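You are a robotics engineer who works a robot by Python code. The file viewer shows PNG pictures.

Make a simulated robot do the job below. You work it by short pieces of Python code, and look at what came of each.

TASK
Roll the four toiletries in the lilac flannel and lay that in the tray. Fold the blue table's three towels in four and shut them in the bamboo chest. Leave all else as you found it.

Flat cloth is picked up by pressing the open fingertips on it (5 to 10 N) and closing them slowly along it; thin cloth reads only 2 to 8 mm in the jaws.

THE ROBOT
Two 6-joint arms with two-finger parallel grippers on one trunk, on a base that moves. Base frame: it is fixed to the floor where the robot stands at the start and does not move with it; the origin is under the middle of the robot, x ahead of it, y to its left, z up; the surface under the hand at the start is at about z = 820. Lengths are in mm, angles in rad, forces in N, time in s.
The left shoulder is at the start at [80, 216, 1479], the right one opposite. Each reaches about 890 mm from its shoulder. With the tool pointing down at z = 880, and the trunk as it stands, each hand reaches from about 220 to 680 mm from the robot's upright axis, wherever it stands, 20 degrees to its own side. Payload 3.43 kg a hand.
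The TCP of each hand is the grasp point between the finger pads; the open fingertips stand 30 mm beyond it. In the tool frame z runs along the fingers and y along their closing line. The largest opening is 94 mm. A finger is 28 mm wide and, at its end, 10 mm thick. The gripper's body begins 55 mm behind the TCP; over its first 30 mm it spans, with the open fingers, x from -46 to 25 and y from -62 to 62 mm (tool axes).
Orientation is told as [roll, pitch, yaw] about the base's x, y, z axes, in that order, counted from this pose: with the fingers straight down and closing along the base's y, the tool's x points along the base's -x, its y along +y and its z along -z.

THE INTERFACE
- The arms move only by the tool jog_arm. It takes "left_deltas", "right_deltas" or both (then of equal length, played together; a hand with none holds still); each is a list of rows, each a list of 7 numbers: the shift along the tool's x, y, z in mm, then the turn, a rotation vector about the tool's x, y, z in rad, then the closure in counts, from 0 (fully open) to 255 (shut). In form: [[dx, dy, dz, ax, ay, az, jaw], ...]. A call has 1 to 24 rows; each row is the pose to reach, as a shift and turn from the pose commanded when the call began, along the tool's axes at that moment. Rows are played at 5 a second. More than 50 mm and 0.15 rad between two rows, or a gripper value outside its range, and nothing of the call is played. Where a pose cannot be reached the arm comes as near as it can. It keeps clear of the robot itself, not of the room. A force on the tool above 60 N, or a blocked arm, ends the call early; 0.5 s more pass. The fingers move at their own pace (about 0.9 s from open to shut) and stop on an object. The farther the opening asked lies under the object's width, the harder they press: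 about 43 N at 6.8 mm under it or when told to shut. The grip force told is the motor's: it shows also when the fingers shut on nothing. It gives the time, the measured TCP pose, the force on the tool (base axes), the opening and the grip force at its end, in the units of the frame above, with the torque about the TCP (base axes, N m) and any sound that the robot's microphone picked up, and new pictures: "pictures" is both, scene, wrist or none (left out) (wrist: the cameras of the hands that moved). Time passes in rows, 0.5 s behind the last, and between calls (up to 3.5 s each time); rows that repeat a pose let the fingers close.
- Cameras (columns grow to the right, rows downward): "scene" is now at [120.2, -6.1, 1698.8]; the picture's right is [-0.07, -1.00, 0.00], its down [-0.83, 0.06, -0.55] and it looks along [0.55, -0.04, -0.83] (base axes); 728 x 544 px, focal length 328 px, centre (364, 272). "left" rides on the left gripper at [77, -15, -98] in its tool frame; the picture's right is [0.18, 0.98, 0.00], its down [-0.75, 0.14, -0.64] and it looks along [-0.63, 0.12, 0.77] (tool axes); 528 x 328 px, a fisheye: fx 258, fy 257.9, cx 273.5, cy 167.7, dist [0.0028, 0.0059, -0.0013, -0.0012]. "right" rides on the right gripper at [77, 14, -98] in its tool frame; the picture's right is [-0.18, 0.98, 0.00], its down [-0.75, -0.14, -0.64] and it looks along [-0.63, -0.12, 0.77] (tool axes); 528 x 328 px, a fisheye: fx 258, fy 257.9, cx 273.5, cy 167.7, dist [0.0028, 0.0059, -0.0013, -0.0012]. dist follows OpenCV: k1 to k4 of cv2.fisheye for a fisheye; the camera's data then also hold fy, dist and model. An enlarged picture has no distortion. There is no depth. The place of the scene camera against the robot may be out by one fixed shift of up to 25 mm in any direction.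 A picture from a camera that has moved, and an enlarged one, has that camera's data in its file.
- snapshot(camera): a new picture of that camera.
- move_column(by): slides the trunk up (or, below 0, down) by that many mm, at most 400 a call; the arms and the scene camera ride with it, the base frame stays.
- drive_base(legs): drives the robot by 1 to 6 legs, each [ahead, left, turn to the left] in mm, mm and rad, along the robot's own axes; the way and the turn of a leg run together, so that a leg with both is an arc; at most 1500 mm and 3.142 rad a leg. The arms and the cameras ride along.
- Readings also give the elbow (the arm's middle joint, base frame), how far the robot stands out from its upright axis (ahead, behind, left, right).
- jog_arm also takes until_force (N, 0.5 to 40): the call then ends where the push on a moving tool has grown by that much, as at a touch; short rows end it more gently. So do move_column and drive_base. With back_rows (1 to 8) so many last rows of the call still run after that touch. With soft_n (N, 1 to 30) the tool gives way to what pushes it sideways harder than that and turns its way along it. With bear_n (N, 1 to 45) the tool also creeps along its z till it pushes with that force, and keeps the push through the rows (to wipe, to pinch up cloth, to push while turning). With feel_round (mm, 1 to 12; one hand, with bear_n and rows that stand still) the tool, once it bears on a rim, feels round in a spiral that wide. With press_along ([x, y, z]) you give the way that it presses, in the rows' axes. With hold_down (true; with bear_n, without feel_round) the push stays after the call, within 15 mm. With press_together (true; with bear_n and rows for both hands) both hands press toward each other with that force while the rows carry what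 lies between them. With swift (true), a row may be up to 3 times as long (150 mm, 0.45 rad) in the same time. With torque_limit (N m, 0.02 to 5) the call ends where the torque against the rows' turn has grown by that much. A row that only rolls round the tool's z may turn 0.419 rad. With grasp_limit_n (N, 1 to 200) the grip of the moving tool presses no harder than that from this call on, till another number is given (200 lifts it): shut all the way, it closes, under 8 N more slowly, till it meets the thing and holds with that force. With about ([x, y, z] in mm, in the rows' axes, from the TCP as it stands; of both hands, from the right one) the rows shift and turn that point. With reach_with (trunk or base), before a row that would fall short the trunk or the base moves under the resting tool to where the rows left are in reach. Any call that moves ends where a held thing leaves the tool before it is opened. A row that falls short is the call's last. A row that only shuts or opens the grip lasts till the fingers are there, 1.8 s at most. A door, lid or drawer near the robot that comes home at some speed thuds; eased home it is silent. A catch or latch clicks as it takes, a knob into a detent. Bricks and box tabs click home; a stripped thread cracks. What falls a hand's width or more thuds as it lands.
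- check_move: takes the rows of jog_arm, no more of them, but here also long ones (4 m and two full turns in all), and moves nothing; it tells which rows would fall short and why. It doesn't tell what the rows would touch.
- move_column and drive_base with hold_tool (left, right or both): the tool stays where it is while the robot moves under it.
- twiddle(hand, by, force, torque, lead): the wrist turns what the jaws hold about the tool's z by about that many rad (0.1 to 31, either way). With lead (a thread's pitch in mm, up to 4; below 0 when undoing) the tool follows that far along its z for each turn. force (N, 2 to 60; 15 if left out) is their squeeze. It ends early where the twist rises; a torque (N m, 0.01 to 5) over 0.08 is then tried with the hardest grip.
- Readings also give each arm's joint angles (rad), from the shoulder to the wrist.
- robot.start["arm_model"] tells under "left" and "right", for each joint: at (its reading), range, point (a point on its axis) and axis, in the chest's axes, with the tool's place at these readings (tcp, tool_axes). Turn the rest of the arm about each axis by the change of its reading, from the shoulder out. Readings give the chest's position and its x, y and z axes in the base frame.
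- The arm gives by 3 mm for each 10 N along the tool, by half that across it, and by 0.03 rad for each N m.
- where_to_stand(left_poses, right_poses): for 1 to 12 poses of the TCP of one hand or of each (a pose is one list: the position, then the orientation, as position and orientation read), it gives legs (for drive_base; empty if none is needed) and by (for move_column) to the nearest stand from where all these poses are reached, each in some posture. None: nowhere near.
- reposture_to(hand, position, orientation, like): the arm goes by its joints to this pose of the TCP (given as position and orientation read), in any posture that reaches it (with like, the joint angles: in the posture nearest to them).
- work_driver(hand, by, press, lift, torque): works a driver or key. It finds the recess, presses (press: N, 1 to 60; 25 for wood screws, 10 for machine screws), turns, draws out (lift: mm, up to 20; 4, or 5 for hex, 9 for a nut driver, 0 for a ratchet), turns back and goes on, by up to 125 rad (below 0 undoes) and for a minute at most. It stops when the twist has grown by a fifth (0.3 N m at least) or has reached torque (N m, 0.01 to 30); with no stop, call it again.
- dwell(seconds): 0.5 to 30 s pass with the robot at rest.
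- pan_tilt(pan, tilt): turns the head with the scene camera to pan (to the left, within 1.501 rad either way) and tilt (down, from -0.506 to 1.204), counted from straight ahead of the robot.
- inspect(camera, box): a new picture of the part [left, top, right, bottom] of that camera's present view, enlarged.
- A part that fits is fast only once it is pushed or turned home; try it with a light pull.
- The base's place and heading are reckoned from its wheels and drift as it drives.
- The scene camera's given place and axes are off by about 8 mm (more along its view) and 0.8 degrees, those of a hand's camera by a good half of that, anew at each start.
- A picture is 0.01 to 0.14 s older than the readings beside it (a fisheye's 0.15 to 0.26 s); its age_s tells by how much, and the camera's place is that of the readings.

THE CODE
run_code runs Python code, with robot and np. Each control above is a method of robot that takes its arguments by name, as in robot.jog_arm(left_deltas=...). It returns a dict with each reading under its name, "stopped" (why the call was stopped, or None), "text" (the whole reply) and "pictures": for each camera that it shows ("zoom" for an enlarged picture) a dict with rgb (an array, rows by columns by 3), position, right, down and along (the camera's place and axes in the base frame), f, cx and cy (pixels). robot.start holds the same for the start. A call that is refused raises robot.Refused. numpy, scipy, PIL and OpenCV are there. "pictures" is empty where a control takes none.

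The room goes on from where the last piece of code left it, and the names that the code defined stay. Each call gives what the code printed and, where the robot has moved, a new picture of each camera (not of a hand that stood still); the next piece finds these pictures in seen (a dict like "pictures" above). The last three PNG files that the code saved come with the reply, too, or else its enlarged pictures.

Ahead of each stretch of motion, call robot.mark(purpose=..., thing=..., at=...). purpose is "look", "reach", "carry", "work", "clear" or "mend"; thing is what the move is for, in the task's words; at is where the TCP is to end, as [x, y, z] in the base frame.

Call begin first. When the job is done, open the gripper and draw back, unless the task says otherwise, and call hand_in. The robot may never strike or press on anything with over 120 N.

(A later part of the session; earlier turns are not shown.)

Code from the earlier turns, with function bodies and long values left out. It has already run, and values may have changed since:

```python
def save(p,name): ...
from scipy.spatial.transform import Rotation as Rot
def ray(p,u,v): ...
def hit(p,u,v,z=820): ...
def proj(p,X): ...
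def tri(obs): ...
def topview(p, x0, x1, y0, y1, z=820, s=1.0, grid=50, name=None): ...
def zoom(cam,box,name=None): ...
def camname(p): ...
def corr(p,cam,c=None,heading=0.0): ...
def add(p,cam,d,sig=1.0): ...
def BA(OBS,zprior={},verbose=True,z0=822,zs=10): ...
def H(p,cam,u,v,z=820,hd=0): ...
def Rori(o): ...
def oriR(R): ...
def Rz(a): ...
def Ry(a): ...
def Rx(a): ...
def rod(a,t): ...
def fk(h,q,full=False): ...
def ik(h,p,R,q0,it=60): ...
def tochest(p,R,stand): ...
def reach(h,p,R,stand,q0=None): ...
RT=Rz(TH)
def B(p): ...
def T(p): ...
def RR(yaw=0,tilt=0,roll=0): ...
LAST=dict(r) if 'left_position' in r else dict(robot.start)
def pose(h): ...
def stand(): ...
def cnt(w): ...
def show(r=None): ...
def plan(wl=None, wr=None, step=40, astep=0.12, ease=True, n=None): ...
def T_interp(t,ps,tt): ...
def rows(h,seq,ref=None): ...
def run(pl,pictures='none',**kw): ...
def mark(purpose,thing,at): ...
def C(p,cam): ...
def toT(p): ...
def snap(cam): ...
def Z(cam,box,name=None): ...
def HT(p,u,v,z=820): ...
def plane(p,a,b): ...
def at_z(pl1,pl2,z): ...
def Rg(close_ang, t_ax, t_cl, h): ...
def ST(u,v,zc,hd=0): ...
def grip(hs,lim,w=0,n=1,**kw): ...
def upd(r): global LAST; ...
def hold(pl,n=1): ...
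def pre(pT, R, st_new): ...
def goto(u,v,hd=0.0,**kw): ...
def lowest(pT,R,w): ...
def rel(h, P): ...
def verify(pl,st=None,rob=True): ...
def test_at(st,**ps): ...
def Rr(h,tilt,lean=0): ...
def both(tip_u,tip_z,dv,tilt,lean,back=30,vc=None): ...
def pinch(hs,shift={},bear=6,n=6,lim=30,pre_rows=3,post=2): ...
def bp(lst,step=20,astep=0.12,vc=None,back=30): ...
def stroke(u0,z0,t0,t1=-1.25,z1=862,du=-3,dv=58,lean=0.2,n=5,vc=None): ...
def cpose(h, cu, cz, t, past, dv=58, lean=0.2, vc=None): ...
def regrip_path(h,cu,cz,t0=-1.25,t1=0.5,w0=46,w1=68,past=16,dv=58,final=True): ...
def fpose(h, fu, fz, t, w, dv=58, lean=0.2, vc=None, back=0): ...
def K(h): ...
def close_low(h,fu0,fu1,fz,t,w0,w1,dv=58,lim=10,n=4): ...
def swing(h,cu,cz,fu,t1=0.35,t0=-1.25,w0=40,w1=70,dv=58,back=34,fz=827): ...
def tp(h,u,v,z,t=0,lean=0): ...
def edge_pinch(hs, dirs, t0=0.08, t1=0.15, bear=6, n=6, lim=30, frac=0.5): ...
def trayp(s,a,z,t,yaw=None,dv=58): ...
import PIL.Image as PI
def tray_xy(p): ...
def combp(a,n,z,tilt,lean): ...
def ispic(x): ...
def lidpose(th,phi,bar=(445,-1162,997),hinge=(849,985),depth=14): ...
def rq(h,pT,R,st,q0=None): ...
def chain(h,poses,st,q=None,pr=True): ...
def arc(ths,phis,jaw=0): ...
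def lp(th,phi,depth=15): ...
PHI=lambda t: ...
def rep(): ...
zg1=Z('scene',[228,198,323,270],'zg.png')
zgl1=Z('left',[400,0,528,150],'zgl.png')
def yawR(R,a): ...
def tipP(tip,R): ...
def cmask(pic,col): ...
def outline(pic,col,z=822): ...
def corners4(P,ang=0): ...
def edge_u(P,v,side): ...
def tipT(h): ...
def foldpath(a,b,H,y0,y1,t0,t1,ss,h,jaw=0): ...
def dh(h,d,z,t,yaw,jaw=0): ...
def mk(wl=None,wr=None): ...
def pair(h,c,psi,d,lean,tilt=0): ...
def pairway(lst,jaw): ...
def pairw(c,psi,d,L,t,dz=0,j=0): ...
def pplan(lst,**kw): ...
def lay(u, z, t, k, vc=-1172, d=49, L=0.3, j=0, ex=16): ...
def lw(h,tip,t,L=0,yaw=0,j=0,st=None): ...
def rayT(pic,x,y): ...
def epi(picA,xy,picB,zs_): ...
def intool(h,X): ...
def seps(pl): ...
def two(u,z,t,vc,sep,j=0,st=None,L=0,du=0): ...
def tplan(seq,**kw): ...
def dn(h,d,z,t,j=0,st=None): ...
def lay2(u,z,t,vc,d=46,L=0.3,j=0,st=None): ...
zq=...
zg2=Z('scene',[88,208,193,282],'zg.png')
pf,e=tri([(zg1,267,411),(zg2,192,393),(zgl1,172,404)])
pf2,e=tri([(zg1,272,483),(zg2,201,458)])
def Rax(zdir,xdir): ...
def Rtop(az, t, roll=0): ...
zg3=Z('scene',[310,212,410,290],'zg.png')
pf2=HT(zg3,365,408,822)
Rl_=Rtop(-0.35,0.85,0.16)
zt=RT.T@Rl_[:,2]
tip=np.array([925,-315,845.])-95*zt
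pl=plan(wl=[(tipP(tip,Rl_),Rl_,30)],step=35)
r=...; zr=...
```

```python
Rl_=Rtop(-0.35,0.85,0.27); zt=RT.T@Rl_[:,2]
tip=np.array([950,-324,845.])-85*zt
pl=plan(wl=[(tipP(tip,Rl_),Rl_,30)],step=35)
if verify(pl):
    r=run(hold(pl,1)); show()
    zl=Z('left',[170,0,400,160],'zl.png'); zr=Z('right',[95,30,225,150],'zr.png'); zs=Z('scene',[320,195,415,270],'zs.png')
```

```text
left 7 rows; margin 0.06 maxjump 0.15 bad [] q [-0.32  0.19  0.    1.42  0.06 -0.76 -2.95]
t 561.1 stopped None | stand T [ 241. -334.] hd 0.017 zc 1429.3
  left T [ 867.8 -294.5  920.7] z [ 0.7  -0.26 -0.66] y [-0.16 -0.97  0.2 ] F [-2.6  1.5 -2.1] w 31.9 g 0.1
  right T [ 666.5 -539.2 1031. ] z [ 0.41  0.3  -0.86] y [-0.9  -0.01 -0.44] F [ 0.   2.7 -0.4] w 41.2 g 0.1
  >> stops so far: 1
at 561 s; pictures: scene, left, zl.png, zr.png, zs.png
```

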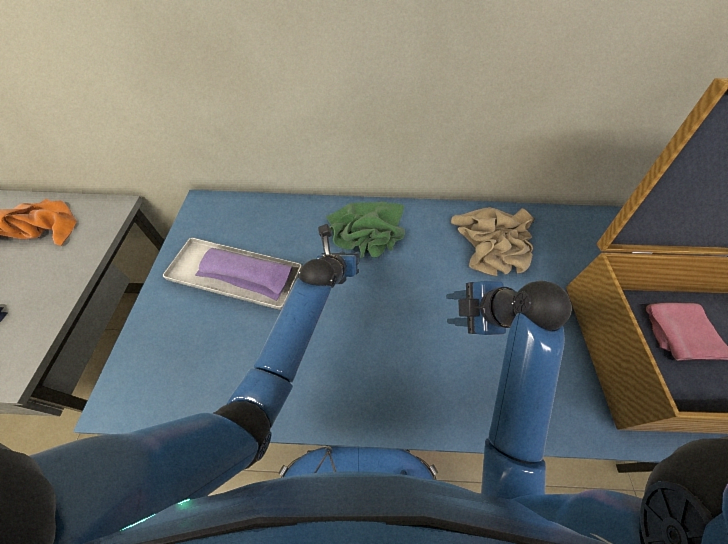

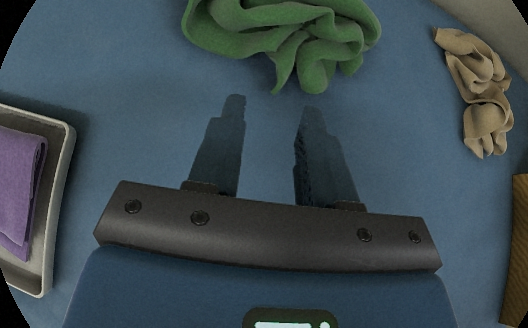

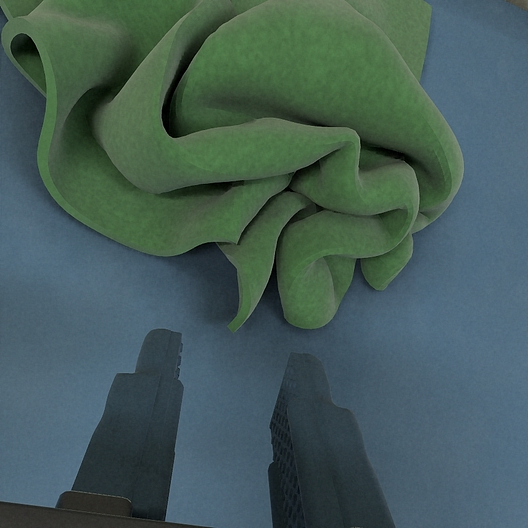

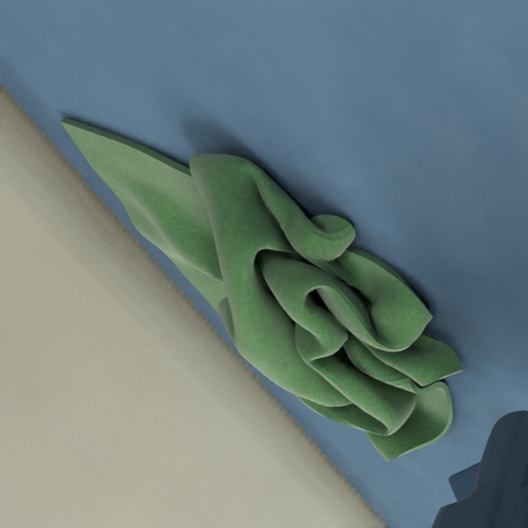

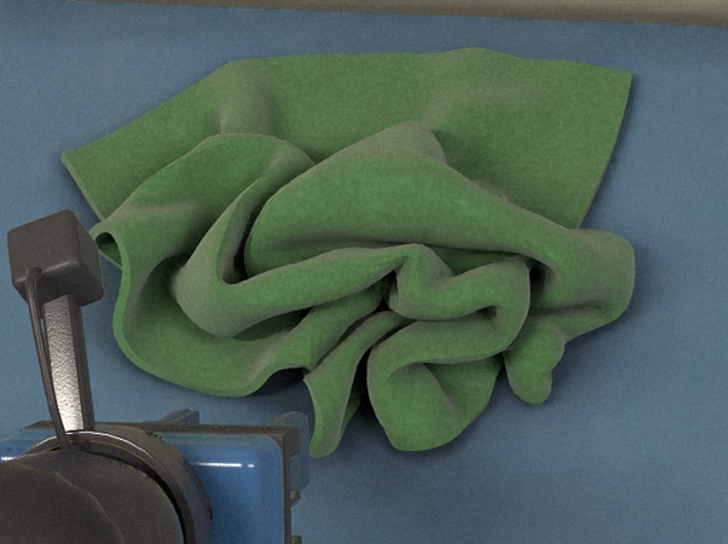

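```python
for nm,o in [('tip',[(zl,235,330),(zr,462,371),(zs,314,457)]),('up',[(zl,222,247),(zr,419,387),(zs,305,377)]),('up2',[(zl,222,247),(zs,305,377)]),('ridge end',[(zl,305,203),(zs,395,318)]),('lobe2',[(zl,305,328),(zr,432,317),(zs,405,450)])]:
    p,e=tri(o); print(nm,np.round(p,1),np.round(e,1).tolist())
zl2=Z('left',[245,35,335,110],'zl.png'); zr2=Z('right',[165,95,220,135],'zr.png')
```

```text
tip [ 934.1 -328.1  833.8] [[-0.8, 5.8], [0.7, -1.4], [-0.7, -8.3]]
up [ 965.7 -320.4  847.7] [[4.7, 8.3], [0.5, -2.5], [-8.1, -9.6]]
up2 [ 979.3 -324.2  827.1] [[-2.1, 4.5], [1.7, -5.1]]
ridge end [ 997.2 -361.4  846.5] [[-1.4, 5.0], [0.3, -5.2]]
lobe2 [ 941.4 -367.5  829. ] [[-2.9, 4.6], [0.4, -0.1], [2.6, -6.7]]
at 561 s; pictures: zl.png, zr.png
```

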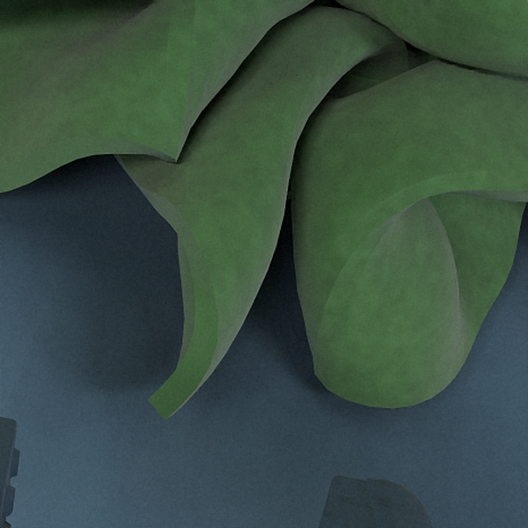

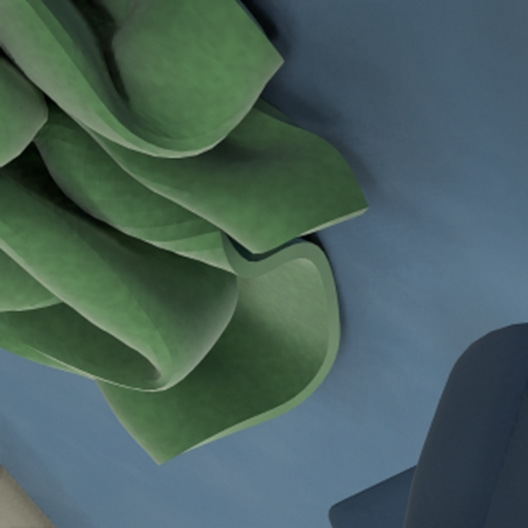

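```python
RG=Rtop(-0.08,0.6,0.0); zt=RT.T@RG[:,2]; tipG=np.array([953,-330,832.])
mark('reach','green towel',tipP(tipG,RG))
pl=plan(wl=[(tipP(tipG-32*zt,RG),RG,25,22),(tipP(tipG,RG),RG,24,12)])
if verify(pl):
    r=run(hold(pl,1)); show()
    zl=Z('left',[200,40,360,180],'zl.png'); zr=Z('right',[150,80,240,150],'zr.png')
```

```text
left 7 rows; margin 0.11 maxjump 0.17 bad [] q [-0.4   0.68  0.    0.53 -0.28 -0.65 -2.66]
t 563.0 stopped None | stand T [ 241. -334.] hd 0.017 zc 1429.3
  left T [ 935.9 -329.1  856.4] z [ 0.56 -0.04 -0.82] y [-0.08 -1.   -0.  ] F [-1.3  1.7 -0.8] w 25.1 g 0.1
  right T [ 666.5 -539.3 1030.9] z [ 0.41  0.3  -0.86] y [-0.9  -0.01 -0.44] F [ 1.   3.  -0.9] w 41.2 g 0.1
  >> stops so far: 1
at 563 s; pictures: scene, left, zl.png, zr.png
```

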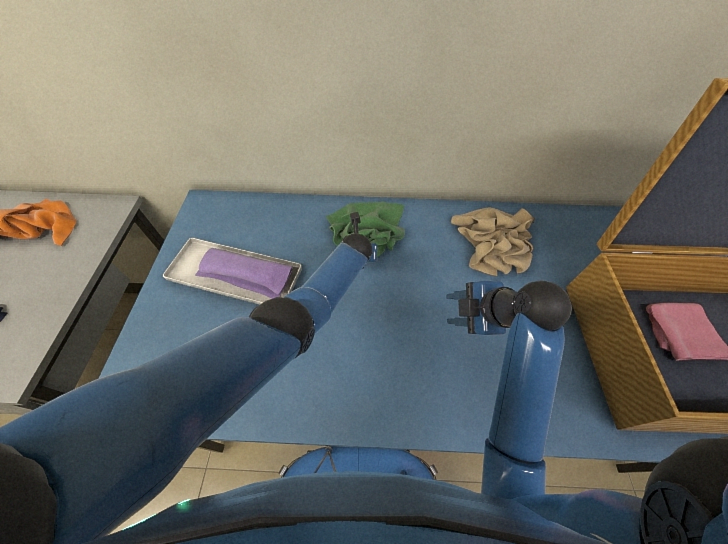

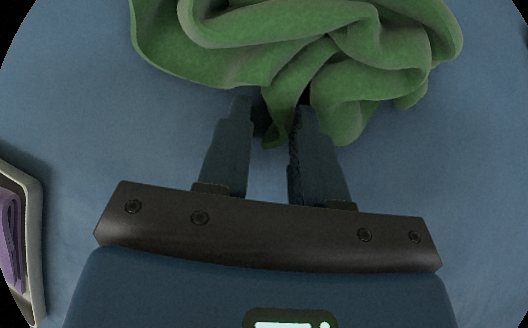

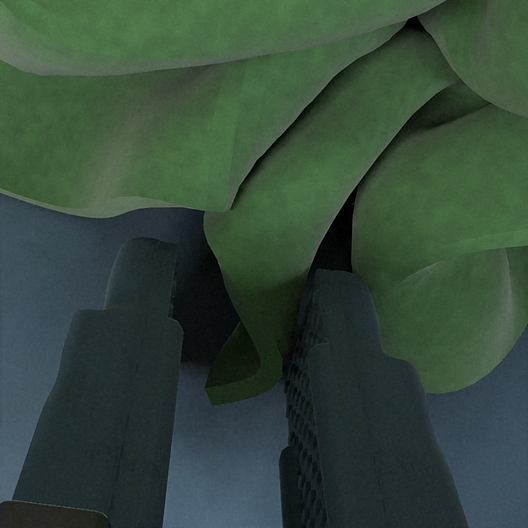

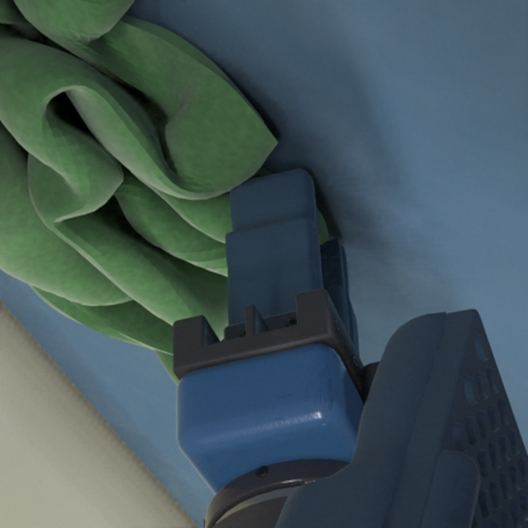

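```python
grip(['left'],30); show()
if LAST['left_width']>1.5:
    mark('work','green towel',[750,-300,1410])
    r=robot.move_column(by=70); upd(r)
    Ra=Rtop(-0.2,0.6,0.4); Rb=Rtop(-0.3,0.75,0.9)
    pl=plan(wl=[(tipP([925,-325,1030],Ra),Ra,0),(tipP([865,-315,1180],Rb),Rb,0),lw('left',[810,-305,1310],-1.0,0,-0.4),lw('left',[765,-295,1410],-1.15,0,-0.7)],step=40,astep=0.13)
    if verify(pl):
        r=run(hold(pl,3)); show()
s=snap('scene'); PI.fromarray(s['rgb']).resize((1456,1088),PI.LANCZOS).save('s.png')
```

```text
t 564.1 stopped None | stand T [ 241. -334.] hd 0.017 zc 1429.3
  left T [ 936.6 -329.3  856.3] z [ 0.56 -0.04 -0.83] y [-0.08 -1.   -0.  ] F [-1.4  2.3 -1.7] w 3.4 g 21.5
  right T [ 666.8 -539.3 1030.8] z [ 0.41  0.3  -0.86] y [-0.9  -0.01 -0.44] F [ 1.   2.9 -0.9] w 41.2 g 0.0
  >> stops so far: 1
left 17 rows; margin 0.06 maxjump 0.25 bad [] q [-0.16  0.49  0.    2.51  0.53 -1.87 -1.65]
t 569.6 stopped None | stand T [ 241. -334.] hd 0.017 zc 1499.1
  left T [ 742.7 -277.3 1422.1] z [ 0.7  -0.59 -0.41] y [ 0.31 -0.27  0.91] F [-1.1  3.8 -1.8] w 2.8 g 25.0
  right T [ 666.9 -539.8 1100.2] z [ 0.41  0.3  -0.86] y [-0.9  -0.01 -0.44] F [-0.3  2.4 -0.1] w 41.2 g 0.1
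  >> stops so far: 1
at 570 s; pictures: scene, right, left, s.png
```

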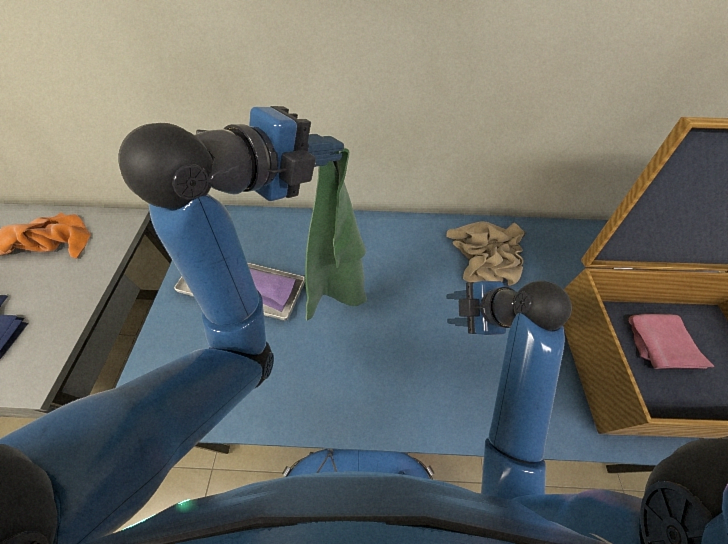

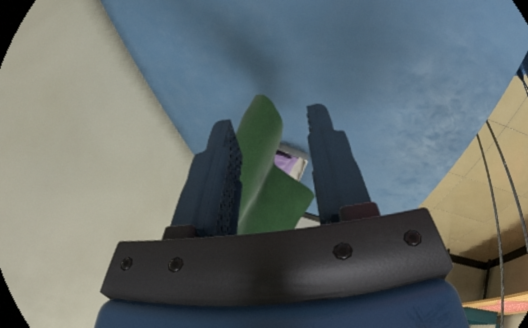

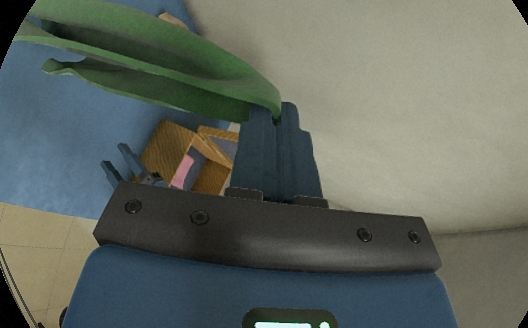

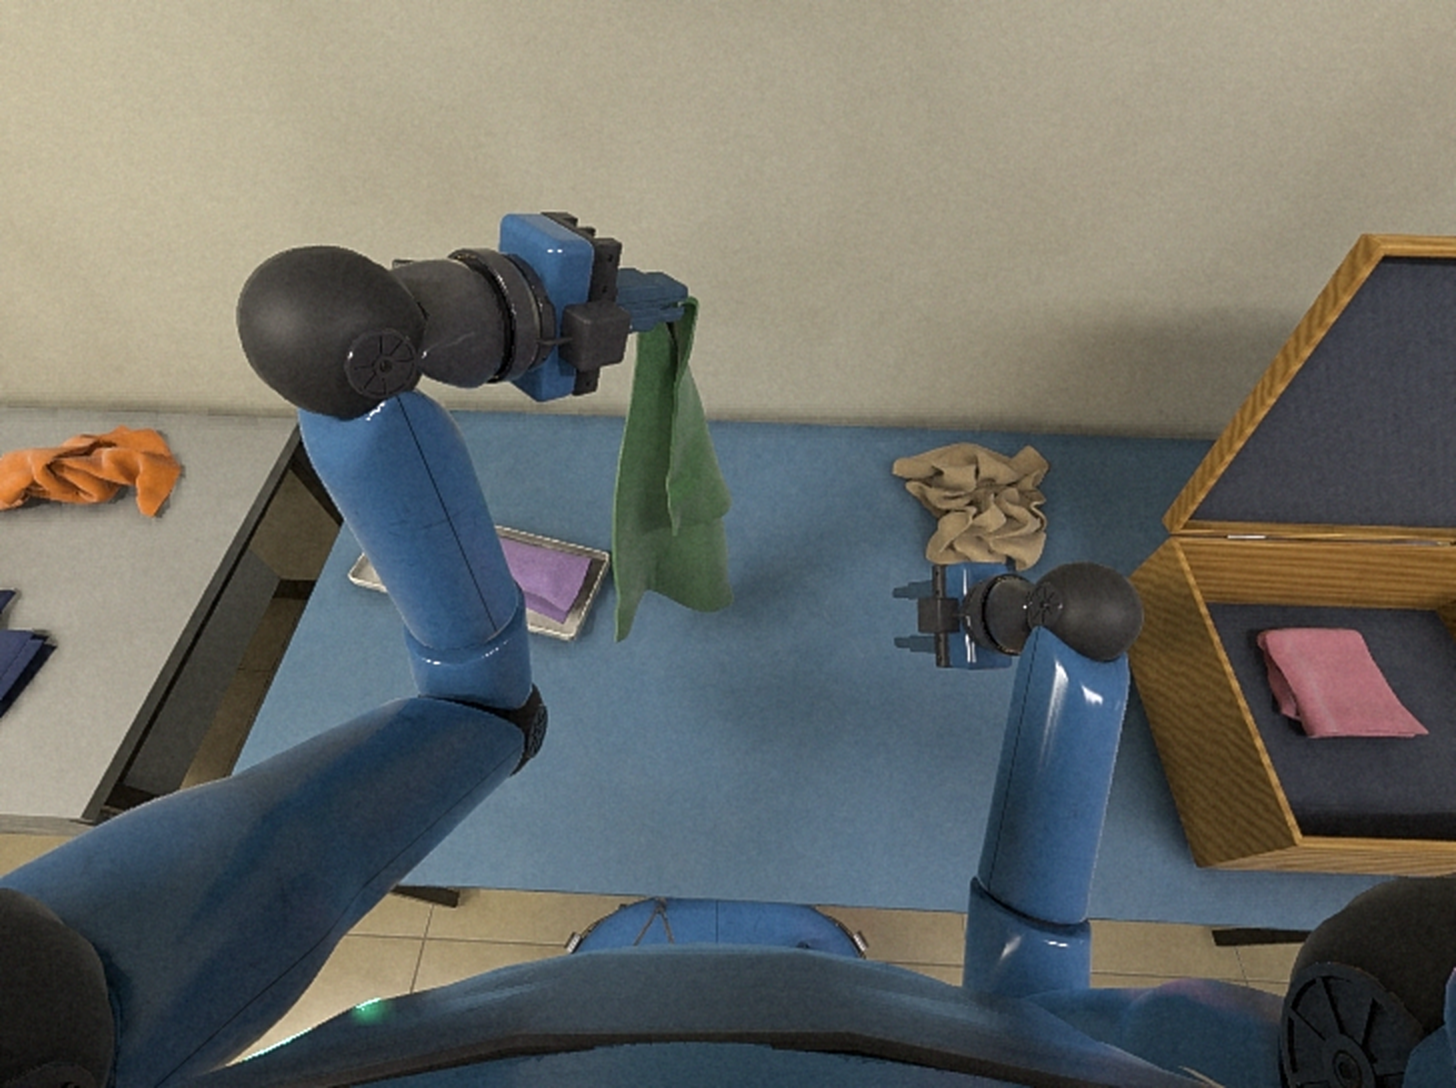

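```python
zs=Z('scene',[285,195,395,330],'zs.png'); zl=Z('left',[0,0,200,140],'zl.png')
```

```text
at 573 s; pictures: zs.png, zl.png
```

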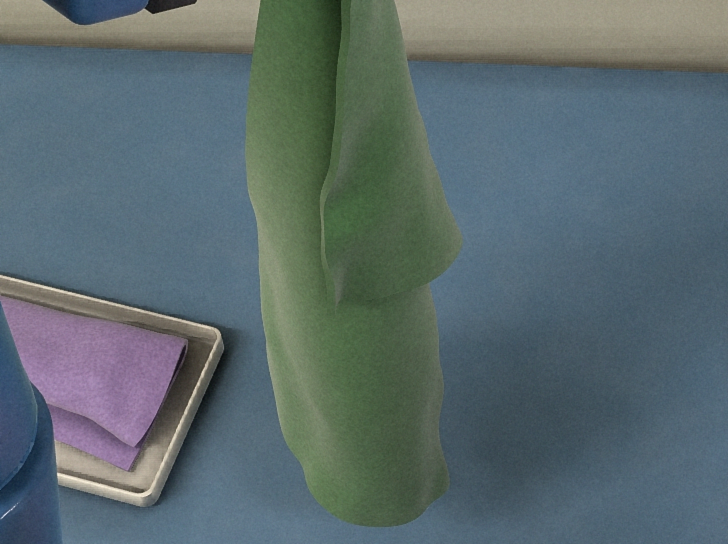

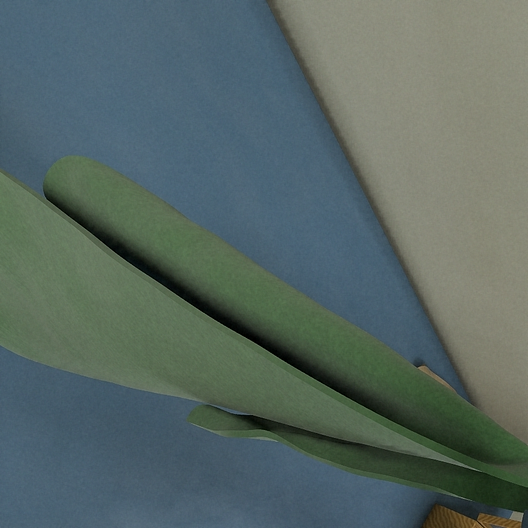

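```python
def Rlow(az,t,roll=0):
    # fingers along azimuth az, tilted t from straight down, camera underneath
    return Rtop(az,t,np.pi+roll)
print(tri([(zs,337,305),(zl,189,421)]))
RB=Rlow(0.8,1.35); zt=RT.T@RB[:,2]
tip=np.array([735,-300,1135.])-115*zt
mark('reach','green towel',tipP(tip+115*zt,RB))
pl=plan(wr=[(tipP(tip,RB),RB,36)],step=35)
if verify(pl):
    r=run(hold(pl,3)); show()
    zr=Z('right',[160,0,400,240],'zr.png'); zs=Z('scene',[285,195,415,330],'zs.png')
```

```text
(array([ 722.76546577, -277.9661057 , 1148.97725338]), [array([ 0.5, -0.5]), array([-0.8, -0.1])])
right 12 rows; margin 0.2 maxjump 0.13 bad [] q [-0.   -0.51  0.    2.34  1.05 -0.91 -1.04]
t 576.7 stopped None | stand T [ 241. -334.] hd 0.017 zc 1499.1
  left T [ 742.8 -277.2 1421.9] z [ 0.7  -0.59 -0.41] y [ 0.31 -0.26  0.91] F [-1.3  3.9 -2. ] w 2.8 g 25.4
  right T [ 635.8 -401.4 1166.6] z [ 0.68  0.7  -0.22] y [-0.72  0.7   0.  ] F [-1.7  0.8 -1.3] w 35.0 g 0.1
  >> stops so far: 1
at 577 s; pictures: scene, right, zr.png, zs.png
```

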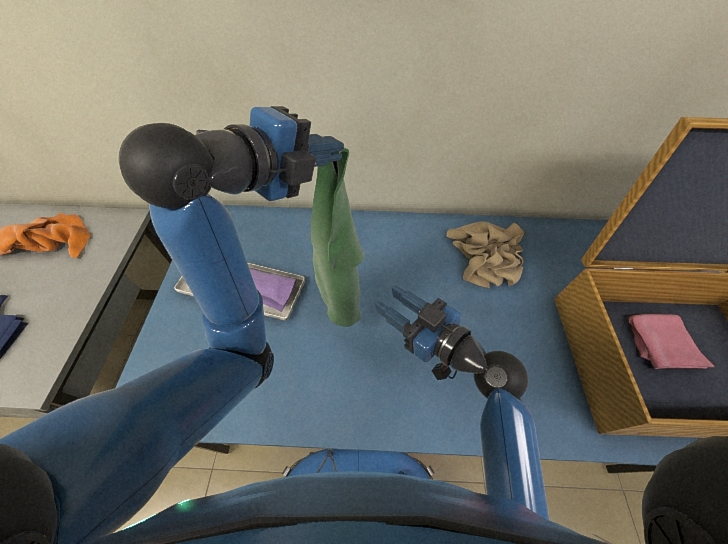

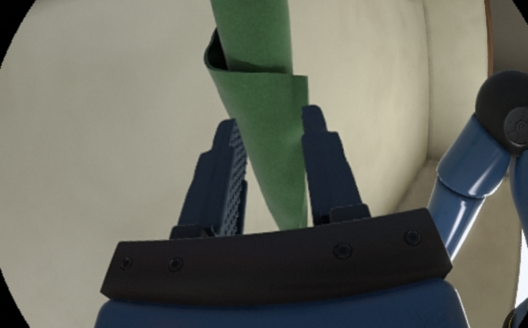

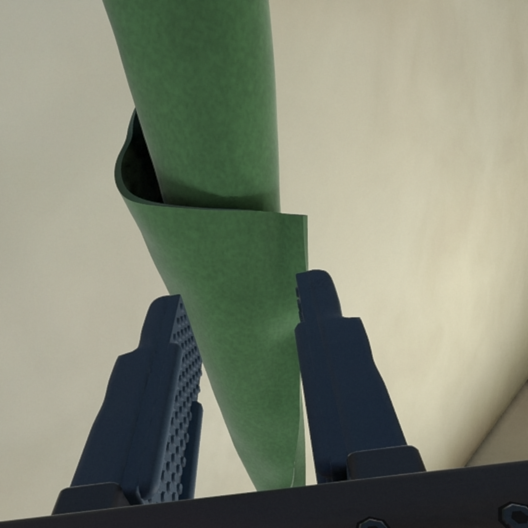

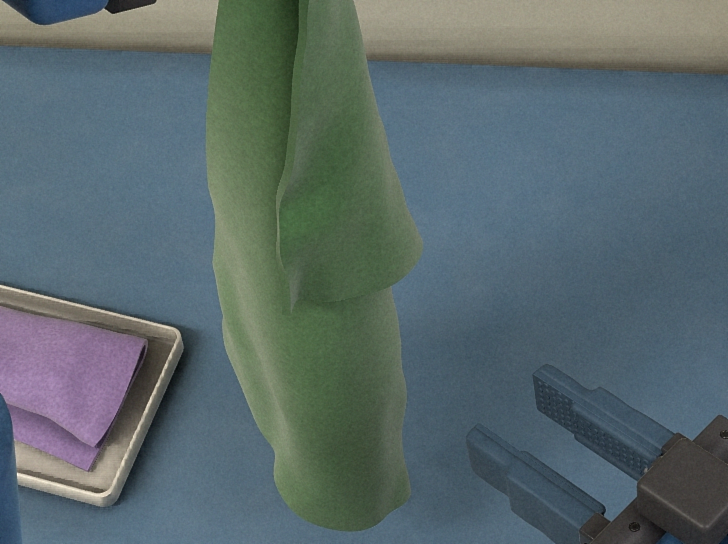

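```python
zr=Z('right',[180,10,340,170],'zr.png'); zs=Z('scene',[305,215,385,290],'zs.png'); zl=Z('left',[0,20,140,120],'zl.png')
```

```text
at 578 s; pictures: zr.png, zs.png, zl.png
```

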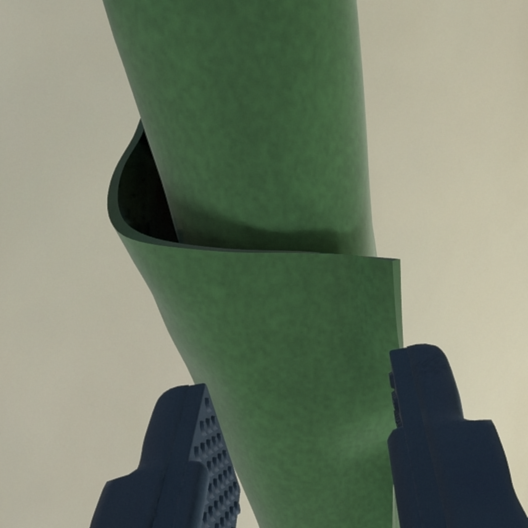

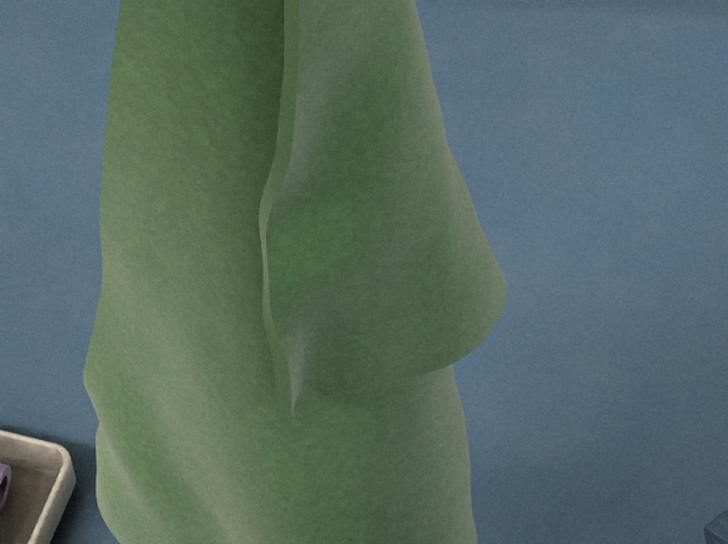

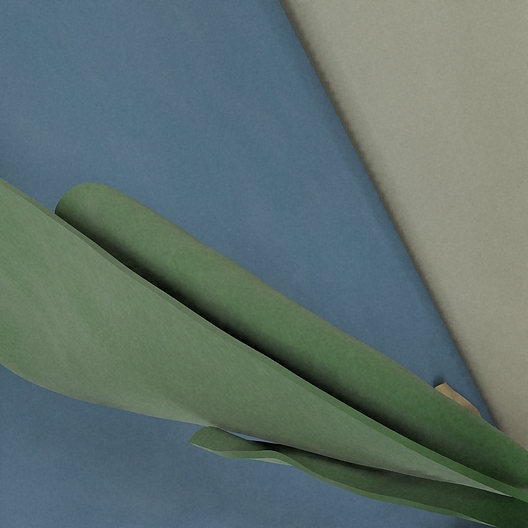

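```python
pc,e=tri([(zr,396,259),(zs,293,415),(zl,192,441)]); print(np.round(pc,1),np.round(e,1).tolist(),np.linalg.norm(pc-tipT('left')))
def match(picA,q,picB,curve,z0,z1):
    # point q of picture A lies somewhere on a polyline of picture B
    cur=np.array(curve,float); C=np.vstack([np.linspace(a,b,30) for a,b in zip(cur[:-1],cur[1:])]); best=None
    for z in np.arange(z0,z1,0.5):
        X=HT(picA,*q,z); x=np.ravel(proj(picB,X)); d=np.min(np.linalg.norm(C-x,axis=1))
        if best is None or d<best[0]: best=(d,X)
    return np.round(best[1],1),round(best[0],1)
low=[(396,259),(300,253),(200,248),(150,243),(122,232),(110,205)]
for q in [(310,395),(340,387),(400,380),(455,365),(500,320)]: print(q,match(zs,q,zr,low,1110,1190))
edge=[(293,415),(290,370),(268,320),(264,220),(288,150),(290,0)]
for q in [(398,300),(400,340)]: print(q,[np.round(HT(zs,*e_,z)).tolist() for e_,z in [((290,370),1163),((268,320),1180)]])
```

```text
[ 720.5 -279.1 1146.1] [[-4.8, -1.3], [-8.8, 0.4], [3.1, 3.1]] 267.6119428436955
(310, 395) (array([ 729. , -285.7, 1144. ]), np.float64(0.2))
(340, 387) (array([ 733.6, -293.8, 1141.5]), np.float64(0.5))
(400, 380) (array([ 739.5, -310.7, 1137. ]), np.float64(1.0))
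(455, 365) (array([ 748.2, -326.3, 1132.5]), np.float64(1.1))
(500, 320) (array([ 768.9, -339.1, 1126.5]), np.float64(0.9))
(398, 300) [[725.0, -282.0, 1163.0], [729.0, -276.0, 1180.0]]
(400, 340) [[725.0, -282.0, 1163.0], [729.0, -276.0, 1180.0]]
at 578 s; pictures: none, as the robot has not moved
```

```python
RB=Rlow(-0.15,1.37); zt=RT.T@RB[:,2]
tip=np.array([852,-402,1160.])-70*zt
Rm=Rlow(0.35,1.36)
pl=plan(wl=[lw('left',[850,-345,1420],-1.2,0,-0.45),lw('left',[900,-395,1425],-1.22,0,-0.15)],wr=[(tipP([715,-400,1165],Rm),Rm,36),(tipP(tip,RB),RB,36)],step=14,astep=0.07)
if verify(pl):
    r=run(hold(pl,3)); show()
    r=robot.dwell(seconds=3); upd(r)
    zr=Z('right',[160,0,400,240],'zr.png'); zs=Z('scene',[320,160,460,300],'zs.png'); zl=Z('left',[0,0,200,140],'zl.png')
```

```text
left 16 rows; margin 0.07 maxjump 0.07 bad [] q [-0.61  0.68  0.    1.97 -0.42 -1.48 -1.37]
right 16 rows; margin 0.21 maxjump 0.23 bad [] q [-0.67 -0.13  0.    2.08 -1.04 -1.01  0.95]
t 582.1 stopped stopped in row 17 (left hand): the arm was blocked (arm near the other arm); the commanded pose is now the measured one | stand T [ 241. -334.] hd 0.017 zc 1499.2
  left T [ 868.9 -385.5 1435.4] z [ 0.92 -0.16 -0.35] y [ 0.34 -0.06  0.94] F [-1.6  1.9 -2.6] w 2.8 g 24.8
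  right T [ 749.1 -390.2 1180.1] z [ 0.98 -0.1  -0.19] y [0.11 0.99 0.  ] F [-2.6  0.4 -1.3] w 35.0 g 0.1
  >> stops so far: 2
  >> stopped in row 17 (left hand): the arm was blocked (arm near the other arm); the commanded pose is now the measured one
at 586 s; pictures: scene, right, left, zr.png, zs.png, zl.png
```

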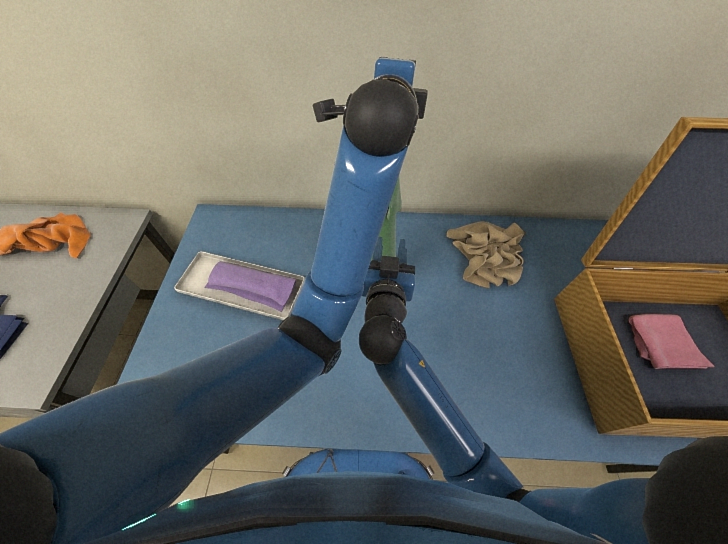

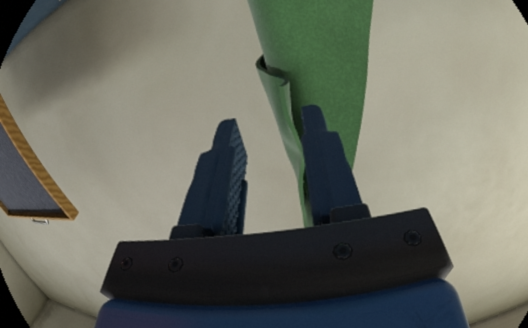

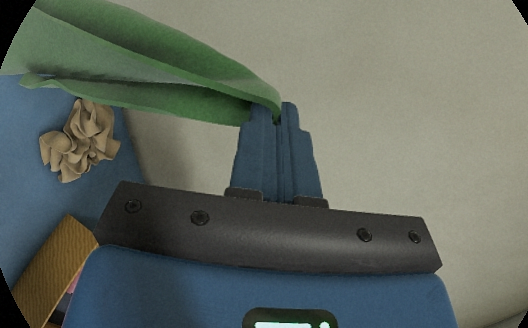

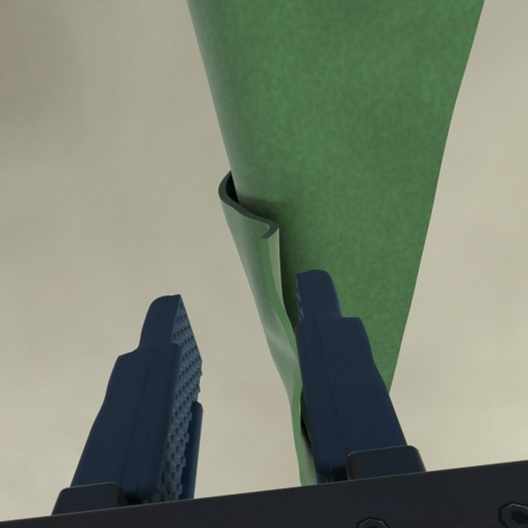

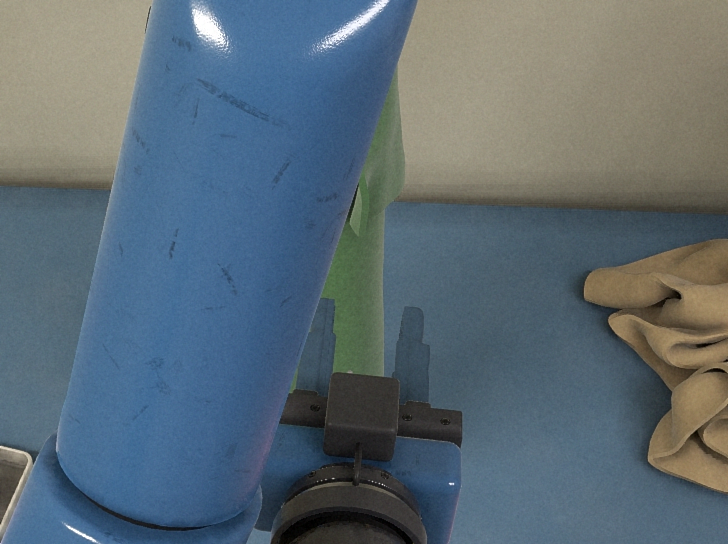

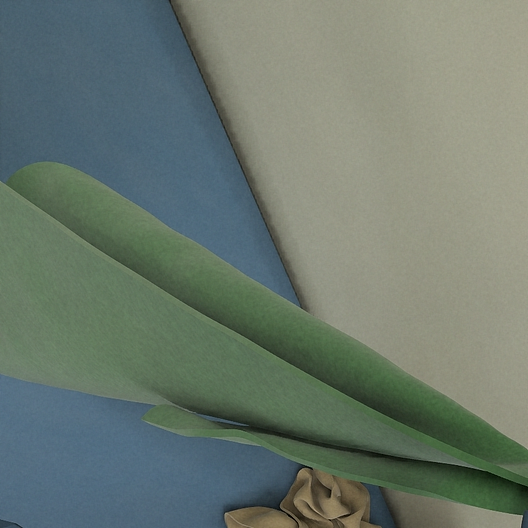

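```python
o=fk('left',np.array(LAST['left_joint angles']),True); print([np.shape(x) for x in o])
def jpts(h,q):
    M=robot.start['arm_model'][h]; pts=[np.array(p,float) for p in M['point']]+[np.array(M['tcp'],float)]; ax=[np.array(a,float) for a in M['axis']]
    for i in range(7):
        if np.linalg.norm(ax[i])<0.5: continue
        Rm=Rot.from_rotvec(ax[i]/np.linalg.norm(ax[i])*(q[i]-M['at'][i])).as_matrix()
        for j in range(i+1,8): pts[j]=pts[i]+Rm@(pts[j]-pts[i])
        for j in range(i+1,7): ax[j]=Rm@ax[j]
    return np.array(pts)
def segs(h,q):
    P=jpts(h,q); ez=(P[7]-P[5])/np.linalg.norm(P[7]-P[5])
    return {'upper':(P[1],P[3]),'fore':(P[3],P[5]),'hand':(P[5],P[7]-70*ez)}
def sd(a,b):
    A=np.linspace(a[0],a[1],25); Bq=np.linspace(b[0],b[1],25); return np.min(np.linalg.norm(A[:,None]-Bq[None],axis=2))
def armgap(ql,qr):
    L=segs('left',ql); R_=segs('right',qr)
    return sorted((round(sd(L[a],R_[b])),a,b) for a in L for b in R_)[:3]
print('now',armgap(LAST['left_joint angles'],LAST['right_joint angles']))
print('1st stop ~',armgap([-0.39,0.55,0,1.06,0.1,-1.89,-2.7],[-0.72,0,0,1.83,-0.22,-1.63,0.7]))
print('fine',armgap([-0.37,0.72,0,0.87,0.14,-1.85,-2.66],[-0.57,0.06,0,1.88,-0.14,-1.66,0.45]),armgap([-0.52,0.68,0,0.83,0.13,-1.78,-2.69],[-0.57,-0.12,0,1.96,-0.18,-1.59,0.62]))
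zr=Z('right',[220,20,340,140],'zr.png'); zs=Z('scene',[365,185,425,245],'zs.png'); zl=Z('left',[0,40,120,130],'zl.png')
```

```text
[(3,), (3, 3), (6, 3), (6, 3)]
now [(113, 'fore', 'fore'), (113, 'fore', 'hand'), (115, 'upper', 'fore')]
1st stop ~ [(85, 'fore', 'fore'), (85, 'fore', 'hand'), (132, 'upper', 'fore')]
fine [(107, 'fore', 'fore'), (107, 'fore', 'hand'), (152, 'upper', 'fore')] [(107, 'fore', 'fore'), (107, 'fore', 'hand'), (153, 'upper', 'fore')]
at 589 s; pictures: zr.png, zs.png, zl.png
```

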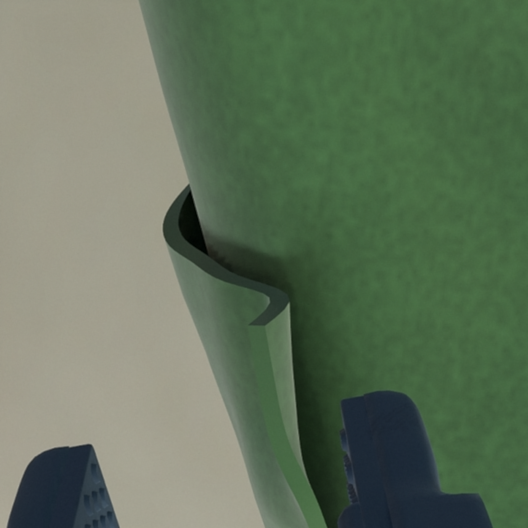

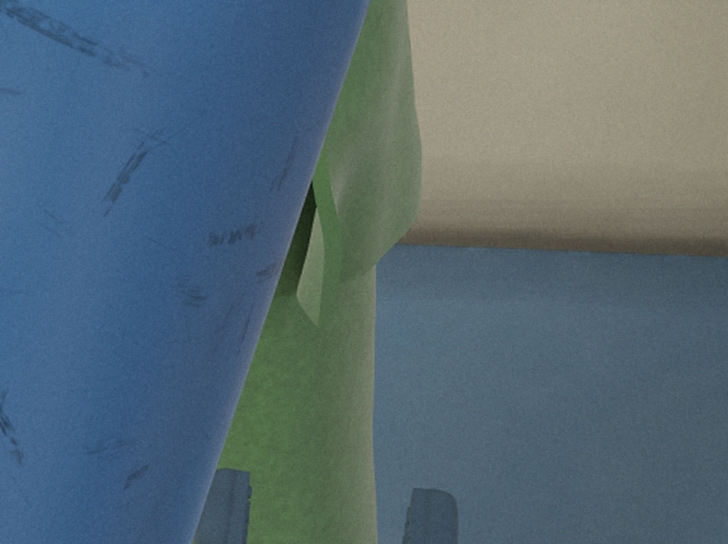

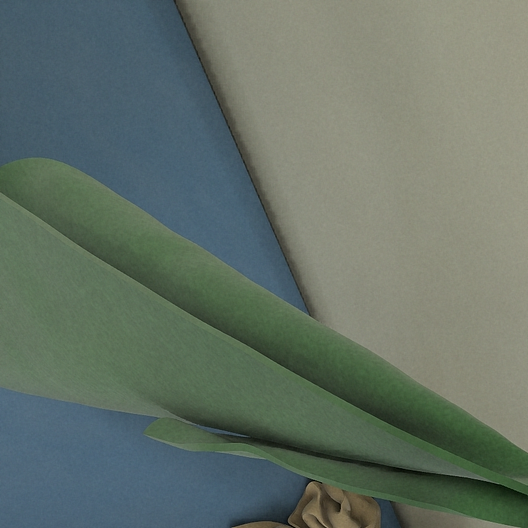

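```python
pc,e=tri([(zr,256,325),(zs,318,326),(zl,145,433)]); print(np.round(pc,1),np.round(e,1).tolist())
pb,e=tri([(zr,288,299),(zs,297,296),(zl,163,419)]); print('bend',np.round(pb,1),np.round(e,1).tolist())
print('low edge',match(zs,(375,264),zr,[(288,299),(230,280),(190,258),(165,235),(170,210)],1120,1190))
print('up edge',match(zs,(333,240),zr,[(256,325),(262,390),(280,460),(318,525)],1150,1230))
def gapchk(pl):
    q={h:np.array(LAST[h+'_joint angles']) for h in ('left','right')}; st=stand(); worst=None
    for i in range(len(next(iter(pl.values())))):
        for h in pl:
            ok,q2,m=reach(h,pl[h][i][0],pl[h][i][1],st,q[h]); q[h]=q2
        g=armgap(q['left'],q['right'])
        if i>0 and (worst is None or g[0][0]<worst[1][0][0]): worst=(i,g)
    print('arm gap',worst,'end',g[0])
```

```text
[ 850.6 -395.3 1161.7] [[7.9, -6.8], [0.9, -4.6], [0.3, 3.6]]
bend [ 862.5 -390.3 1159.7] [[2.5, -4.9], [0.0, -6.2], [-1.9, 1.8]]
low edge (array([ 878. , -410.7, 1153. ]), np.float64(0.6))
up edge (array([ 847.4, -396. , 1193.5]), np.float64(0.6))
at 589 s; pictures: none, as the robot has not moved
```

```python
RB=Rlow(0.08,1.43); zt=RT.T@RB[:,2]; tip=np.array([869,-394,1176.])
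mark('reach','green towel',tipP(tip,RB))
pl=plan(wr=[(tipP(tip-42*zt,RB),RB,32,16),(tipP(tip,RB),RB,30,10)])
gapchk(pl)
if verify(pl):
    r=run(hold(pl,2)); show()
    zr=Z('right',[200,40,350,190],'zr.png'); zs=Z('scene',[365,185,435,255],'zs.png'); zl=Z('left',[0,40,120,130],'zl.png')
```

```text
arm gap (1, [(137, 'fore', 'fore'), (137, 'fore', 'hand'), (143, 'upper', 'fore')]) end (178, 'fore', 'fore')
right 9 rows; margin 0.45 maxjump 0.1 bad [] q [-0.39 -0.02  0.    1.94 -0.62 -0.59  0.59]
t 591.8 stopped None | stand T [ 241. -334.] hd 0.017 zc 1499.1
  left T [ 869.8 -385.4 1434.6] z [ 0.92 -0.16 -0.35] y [ 0.34 -0.06  0.94] F [-2.8  2.2 -2.3] w 2.8 g 26.4
  right T [ 839.2 -396.6 1180. ] z [ 0.99  0.08 -0.14] y [-0.08  1.   -0.  ] F [-3.   1.7  0.7] w 29.1 g 0.1
  >> stops so far: 2
at 592 s; pictures: scene, right, zr.png, zs.png, zl.png
```

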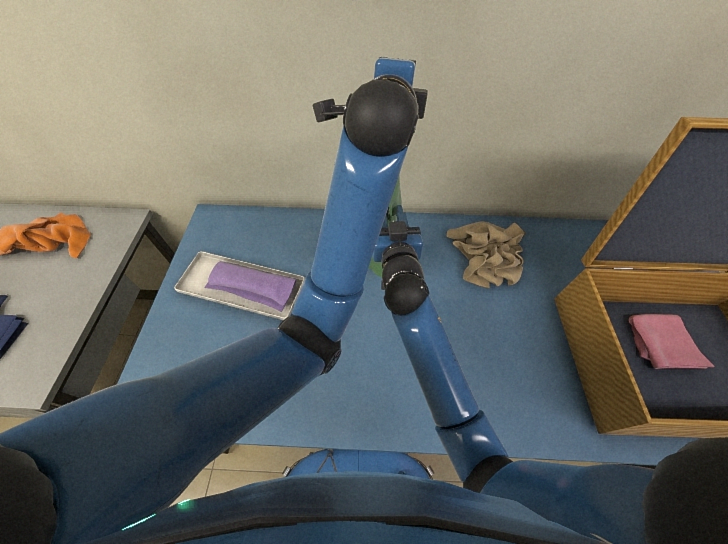

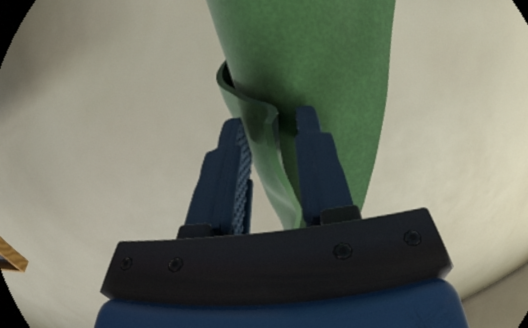

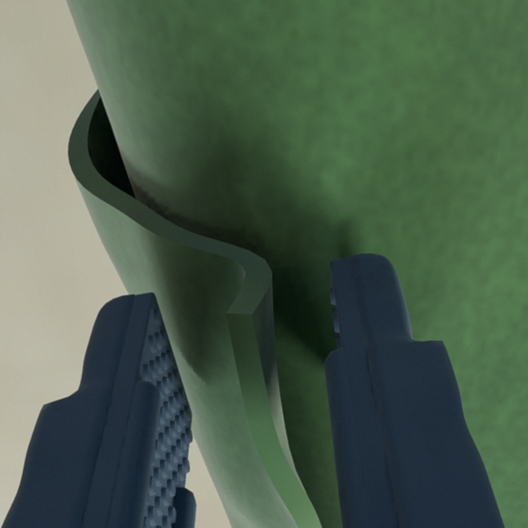

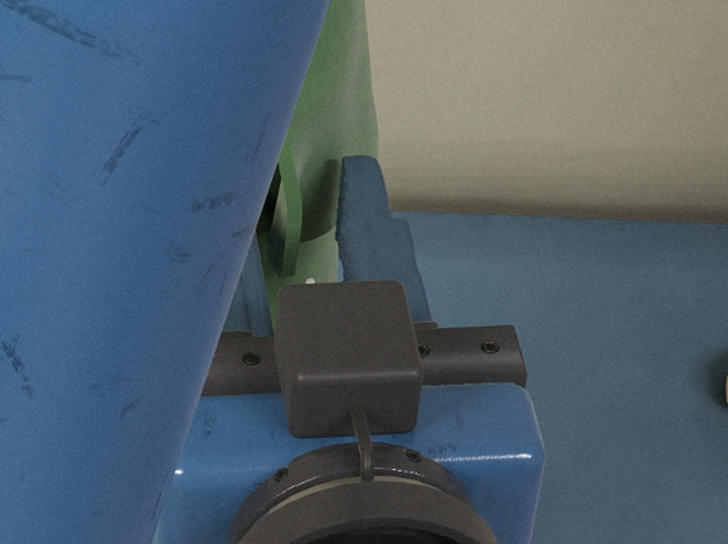

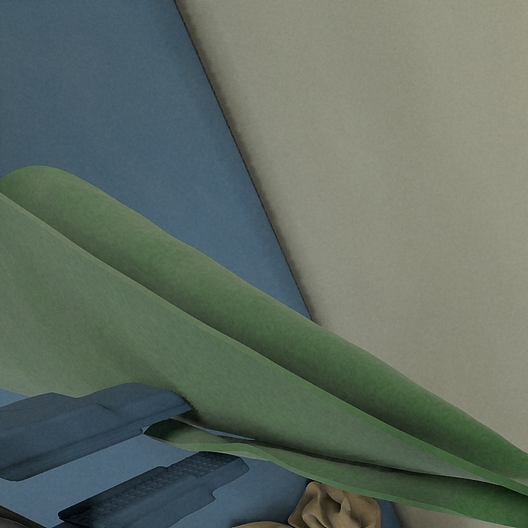

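```python
grip(['right'],30); show()
mark('work','green towel',[825,-495,1380])
Rm=Rtop(0.1,1.3,np.pi+0.55); Rm2=Rtop(0.05,1.15,np.pi+1.1)
print(np.round(RT.T@Rm[:,0],2),np.round(RT.T@Rm2[:,0],2))
WL=[lw('left',[885,-325,1425],-1.2,0,-0.1),lw('left',[868,-265,1400],-1.15,0.05,-0.05),lw('left',[850,-234,1370],-1.05,0.1,0)]
WR=[(tipP([866,-450,1210],Rm),Rm,0),(tipP([858,-490,1285],Rm2),Rm2,0),lw('right',[850,-496,1370],-1.05,0,0)]
pl=plan(wl=WL,wr=WR,step=24,astep=0.11); print(seps(pl)); gapchk(pl)
if LAST['right_width']>1.5 and LAST['right_width']<5 and (RT.T@Rm2[:,0])[1]<0 and verify(pl):
    r=run(hold(pl,3)); show()
    s=snap('scene'); PI.fromarray(s['rgb']).resize((1456,1088),PI.LANCZOS).save('s.png')
```

```text
t 593.9 stopped None | stand T [ 241. -334.] hd 0.017 zc 1499.1
  left T [ 870.  -385.5 1434.5] z [ 0.92 -0.16 -0.35] y [ 0.34 -0.06  0.94] F [-2.8  2.2 -2.3] w 2.8 g 25.0
  right T [ 839.4 -396.2 1179.7] z [ 0.99  0.08 -0.14] y [-0.08  1.   -0.  ] F [-0.5  1.  -1. ] w 3.1 g 26.8
  >> stops so far: 2
[-0.17 -0.54 -0.82] [-0.14 -0.9  -0.41]
[249, 248, 247, 247, 248, 250, 251, 251, 252, 252, 253, 253, 253, 256, 260, 262]
arm gap (1, [(194, 'fore', 'fore'), (194, 'fore', 'hand'), (210, 'upper', 'fore')]) end (272, 'hand', 'hand')
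left 16 rows; margin 0.24 maxjump 0.03 bad [] q [-0.29  0.49  0.    2.32 -0.14 -1.76 -1.46]
right 16 rows; margin 0.19 maxjump 0.21 bad [] q [-0.14  0.47  0.    2.38 -0.14 -1.8  -1.52]
t 597.9 stopped None | stand T [ 241. -334.] hd 0.017 zc 1499.1
  left T [ 823.9 -232.6 1384.6] z [ 0.86 -0.11 -0.5 ] y [0.5  0.   0.87] F [-1.1 -1.6 -1.5] w 2.8 g 25.4
  right T [ 823.8 -495.4 1385.8] z [ 0.86  0.01 -0.5 ] y [-0.5  -0.   -0.86] F [-0.8  5.  -2.8] w 3.1 g 26.3
  >> stops so far: 2
at 598 s; pictures: scene, right, left, s.png
```

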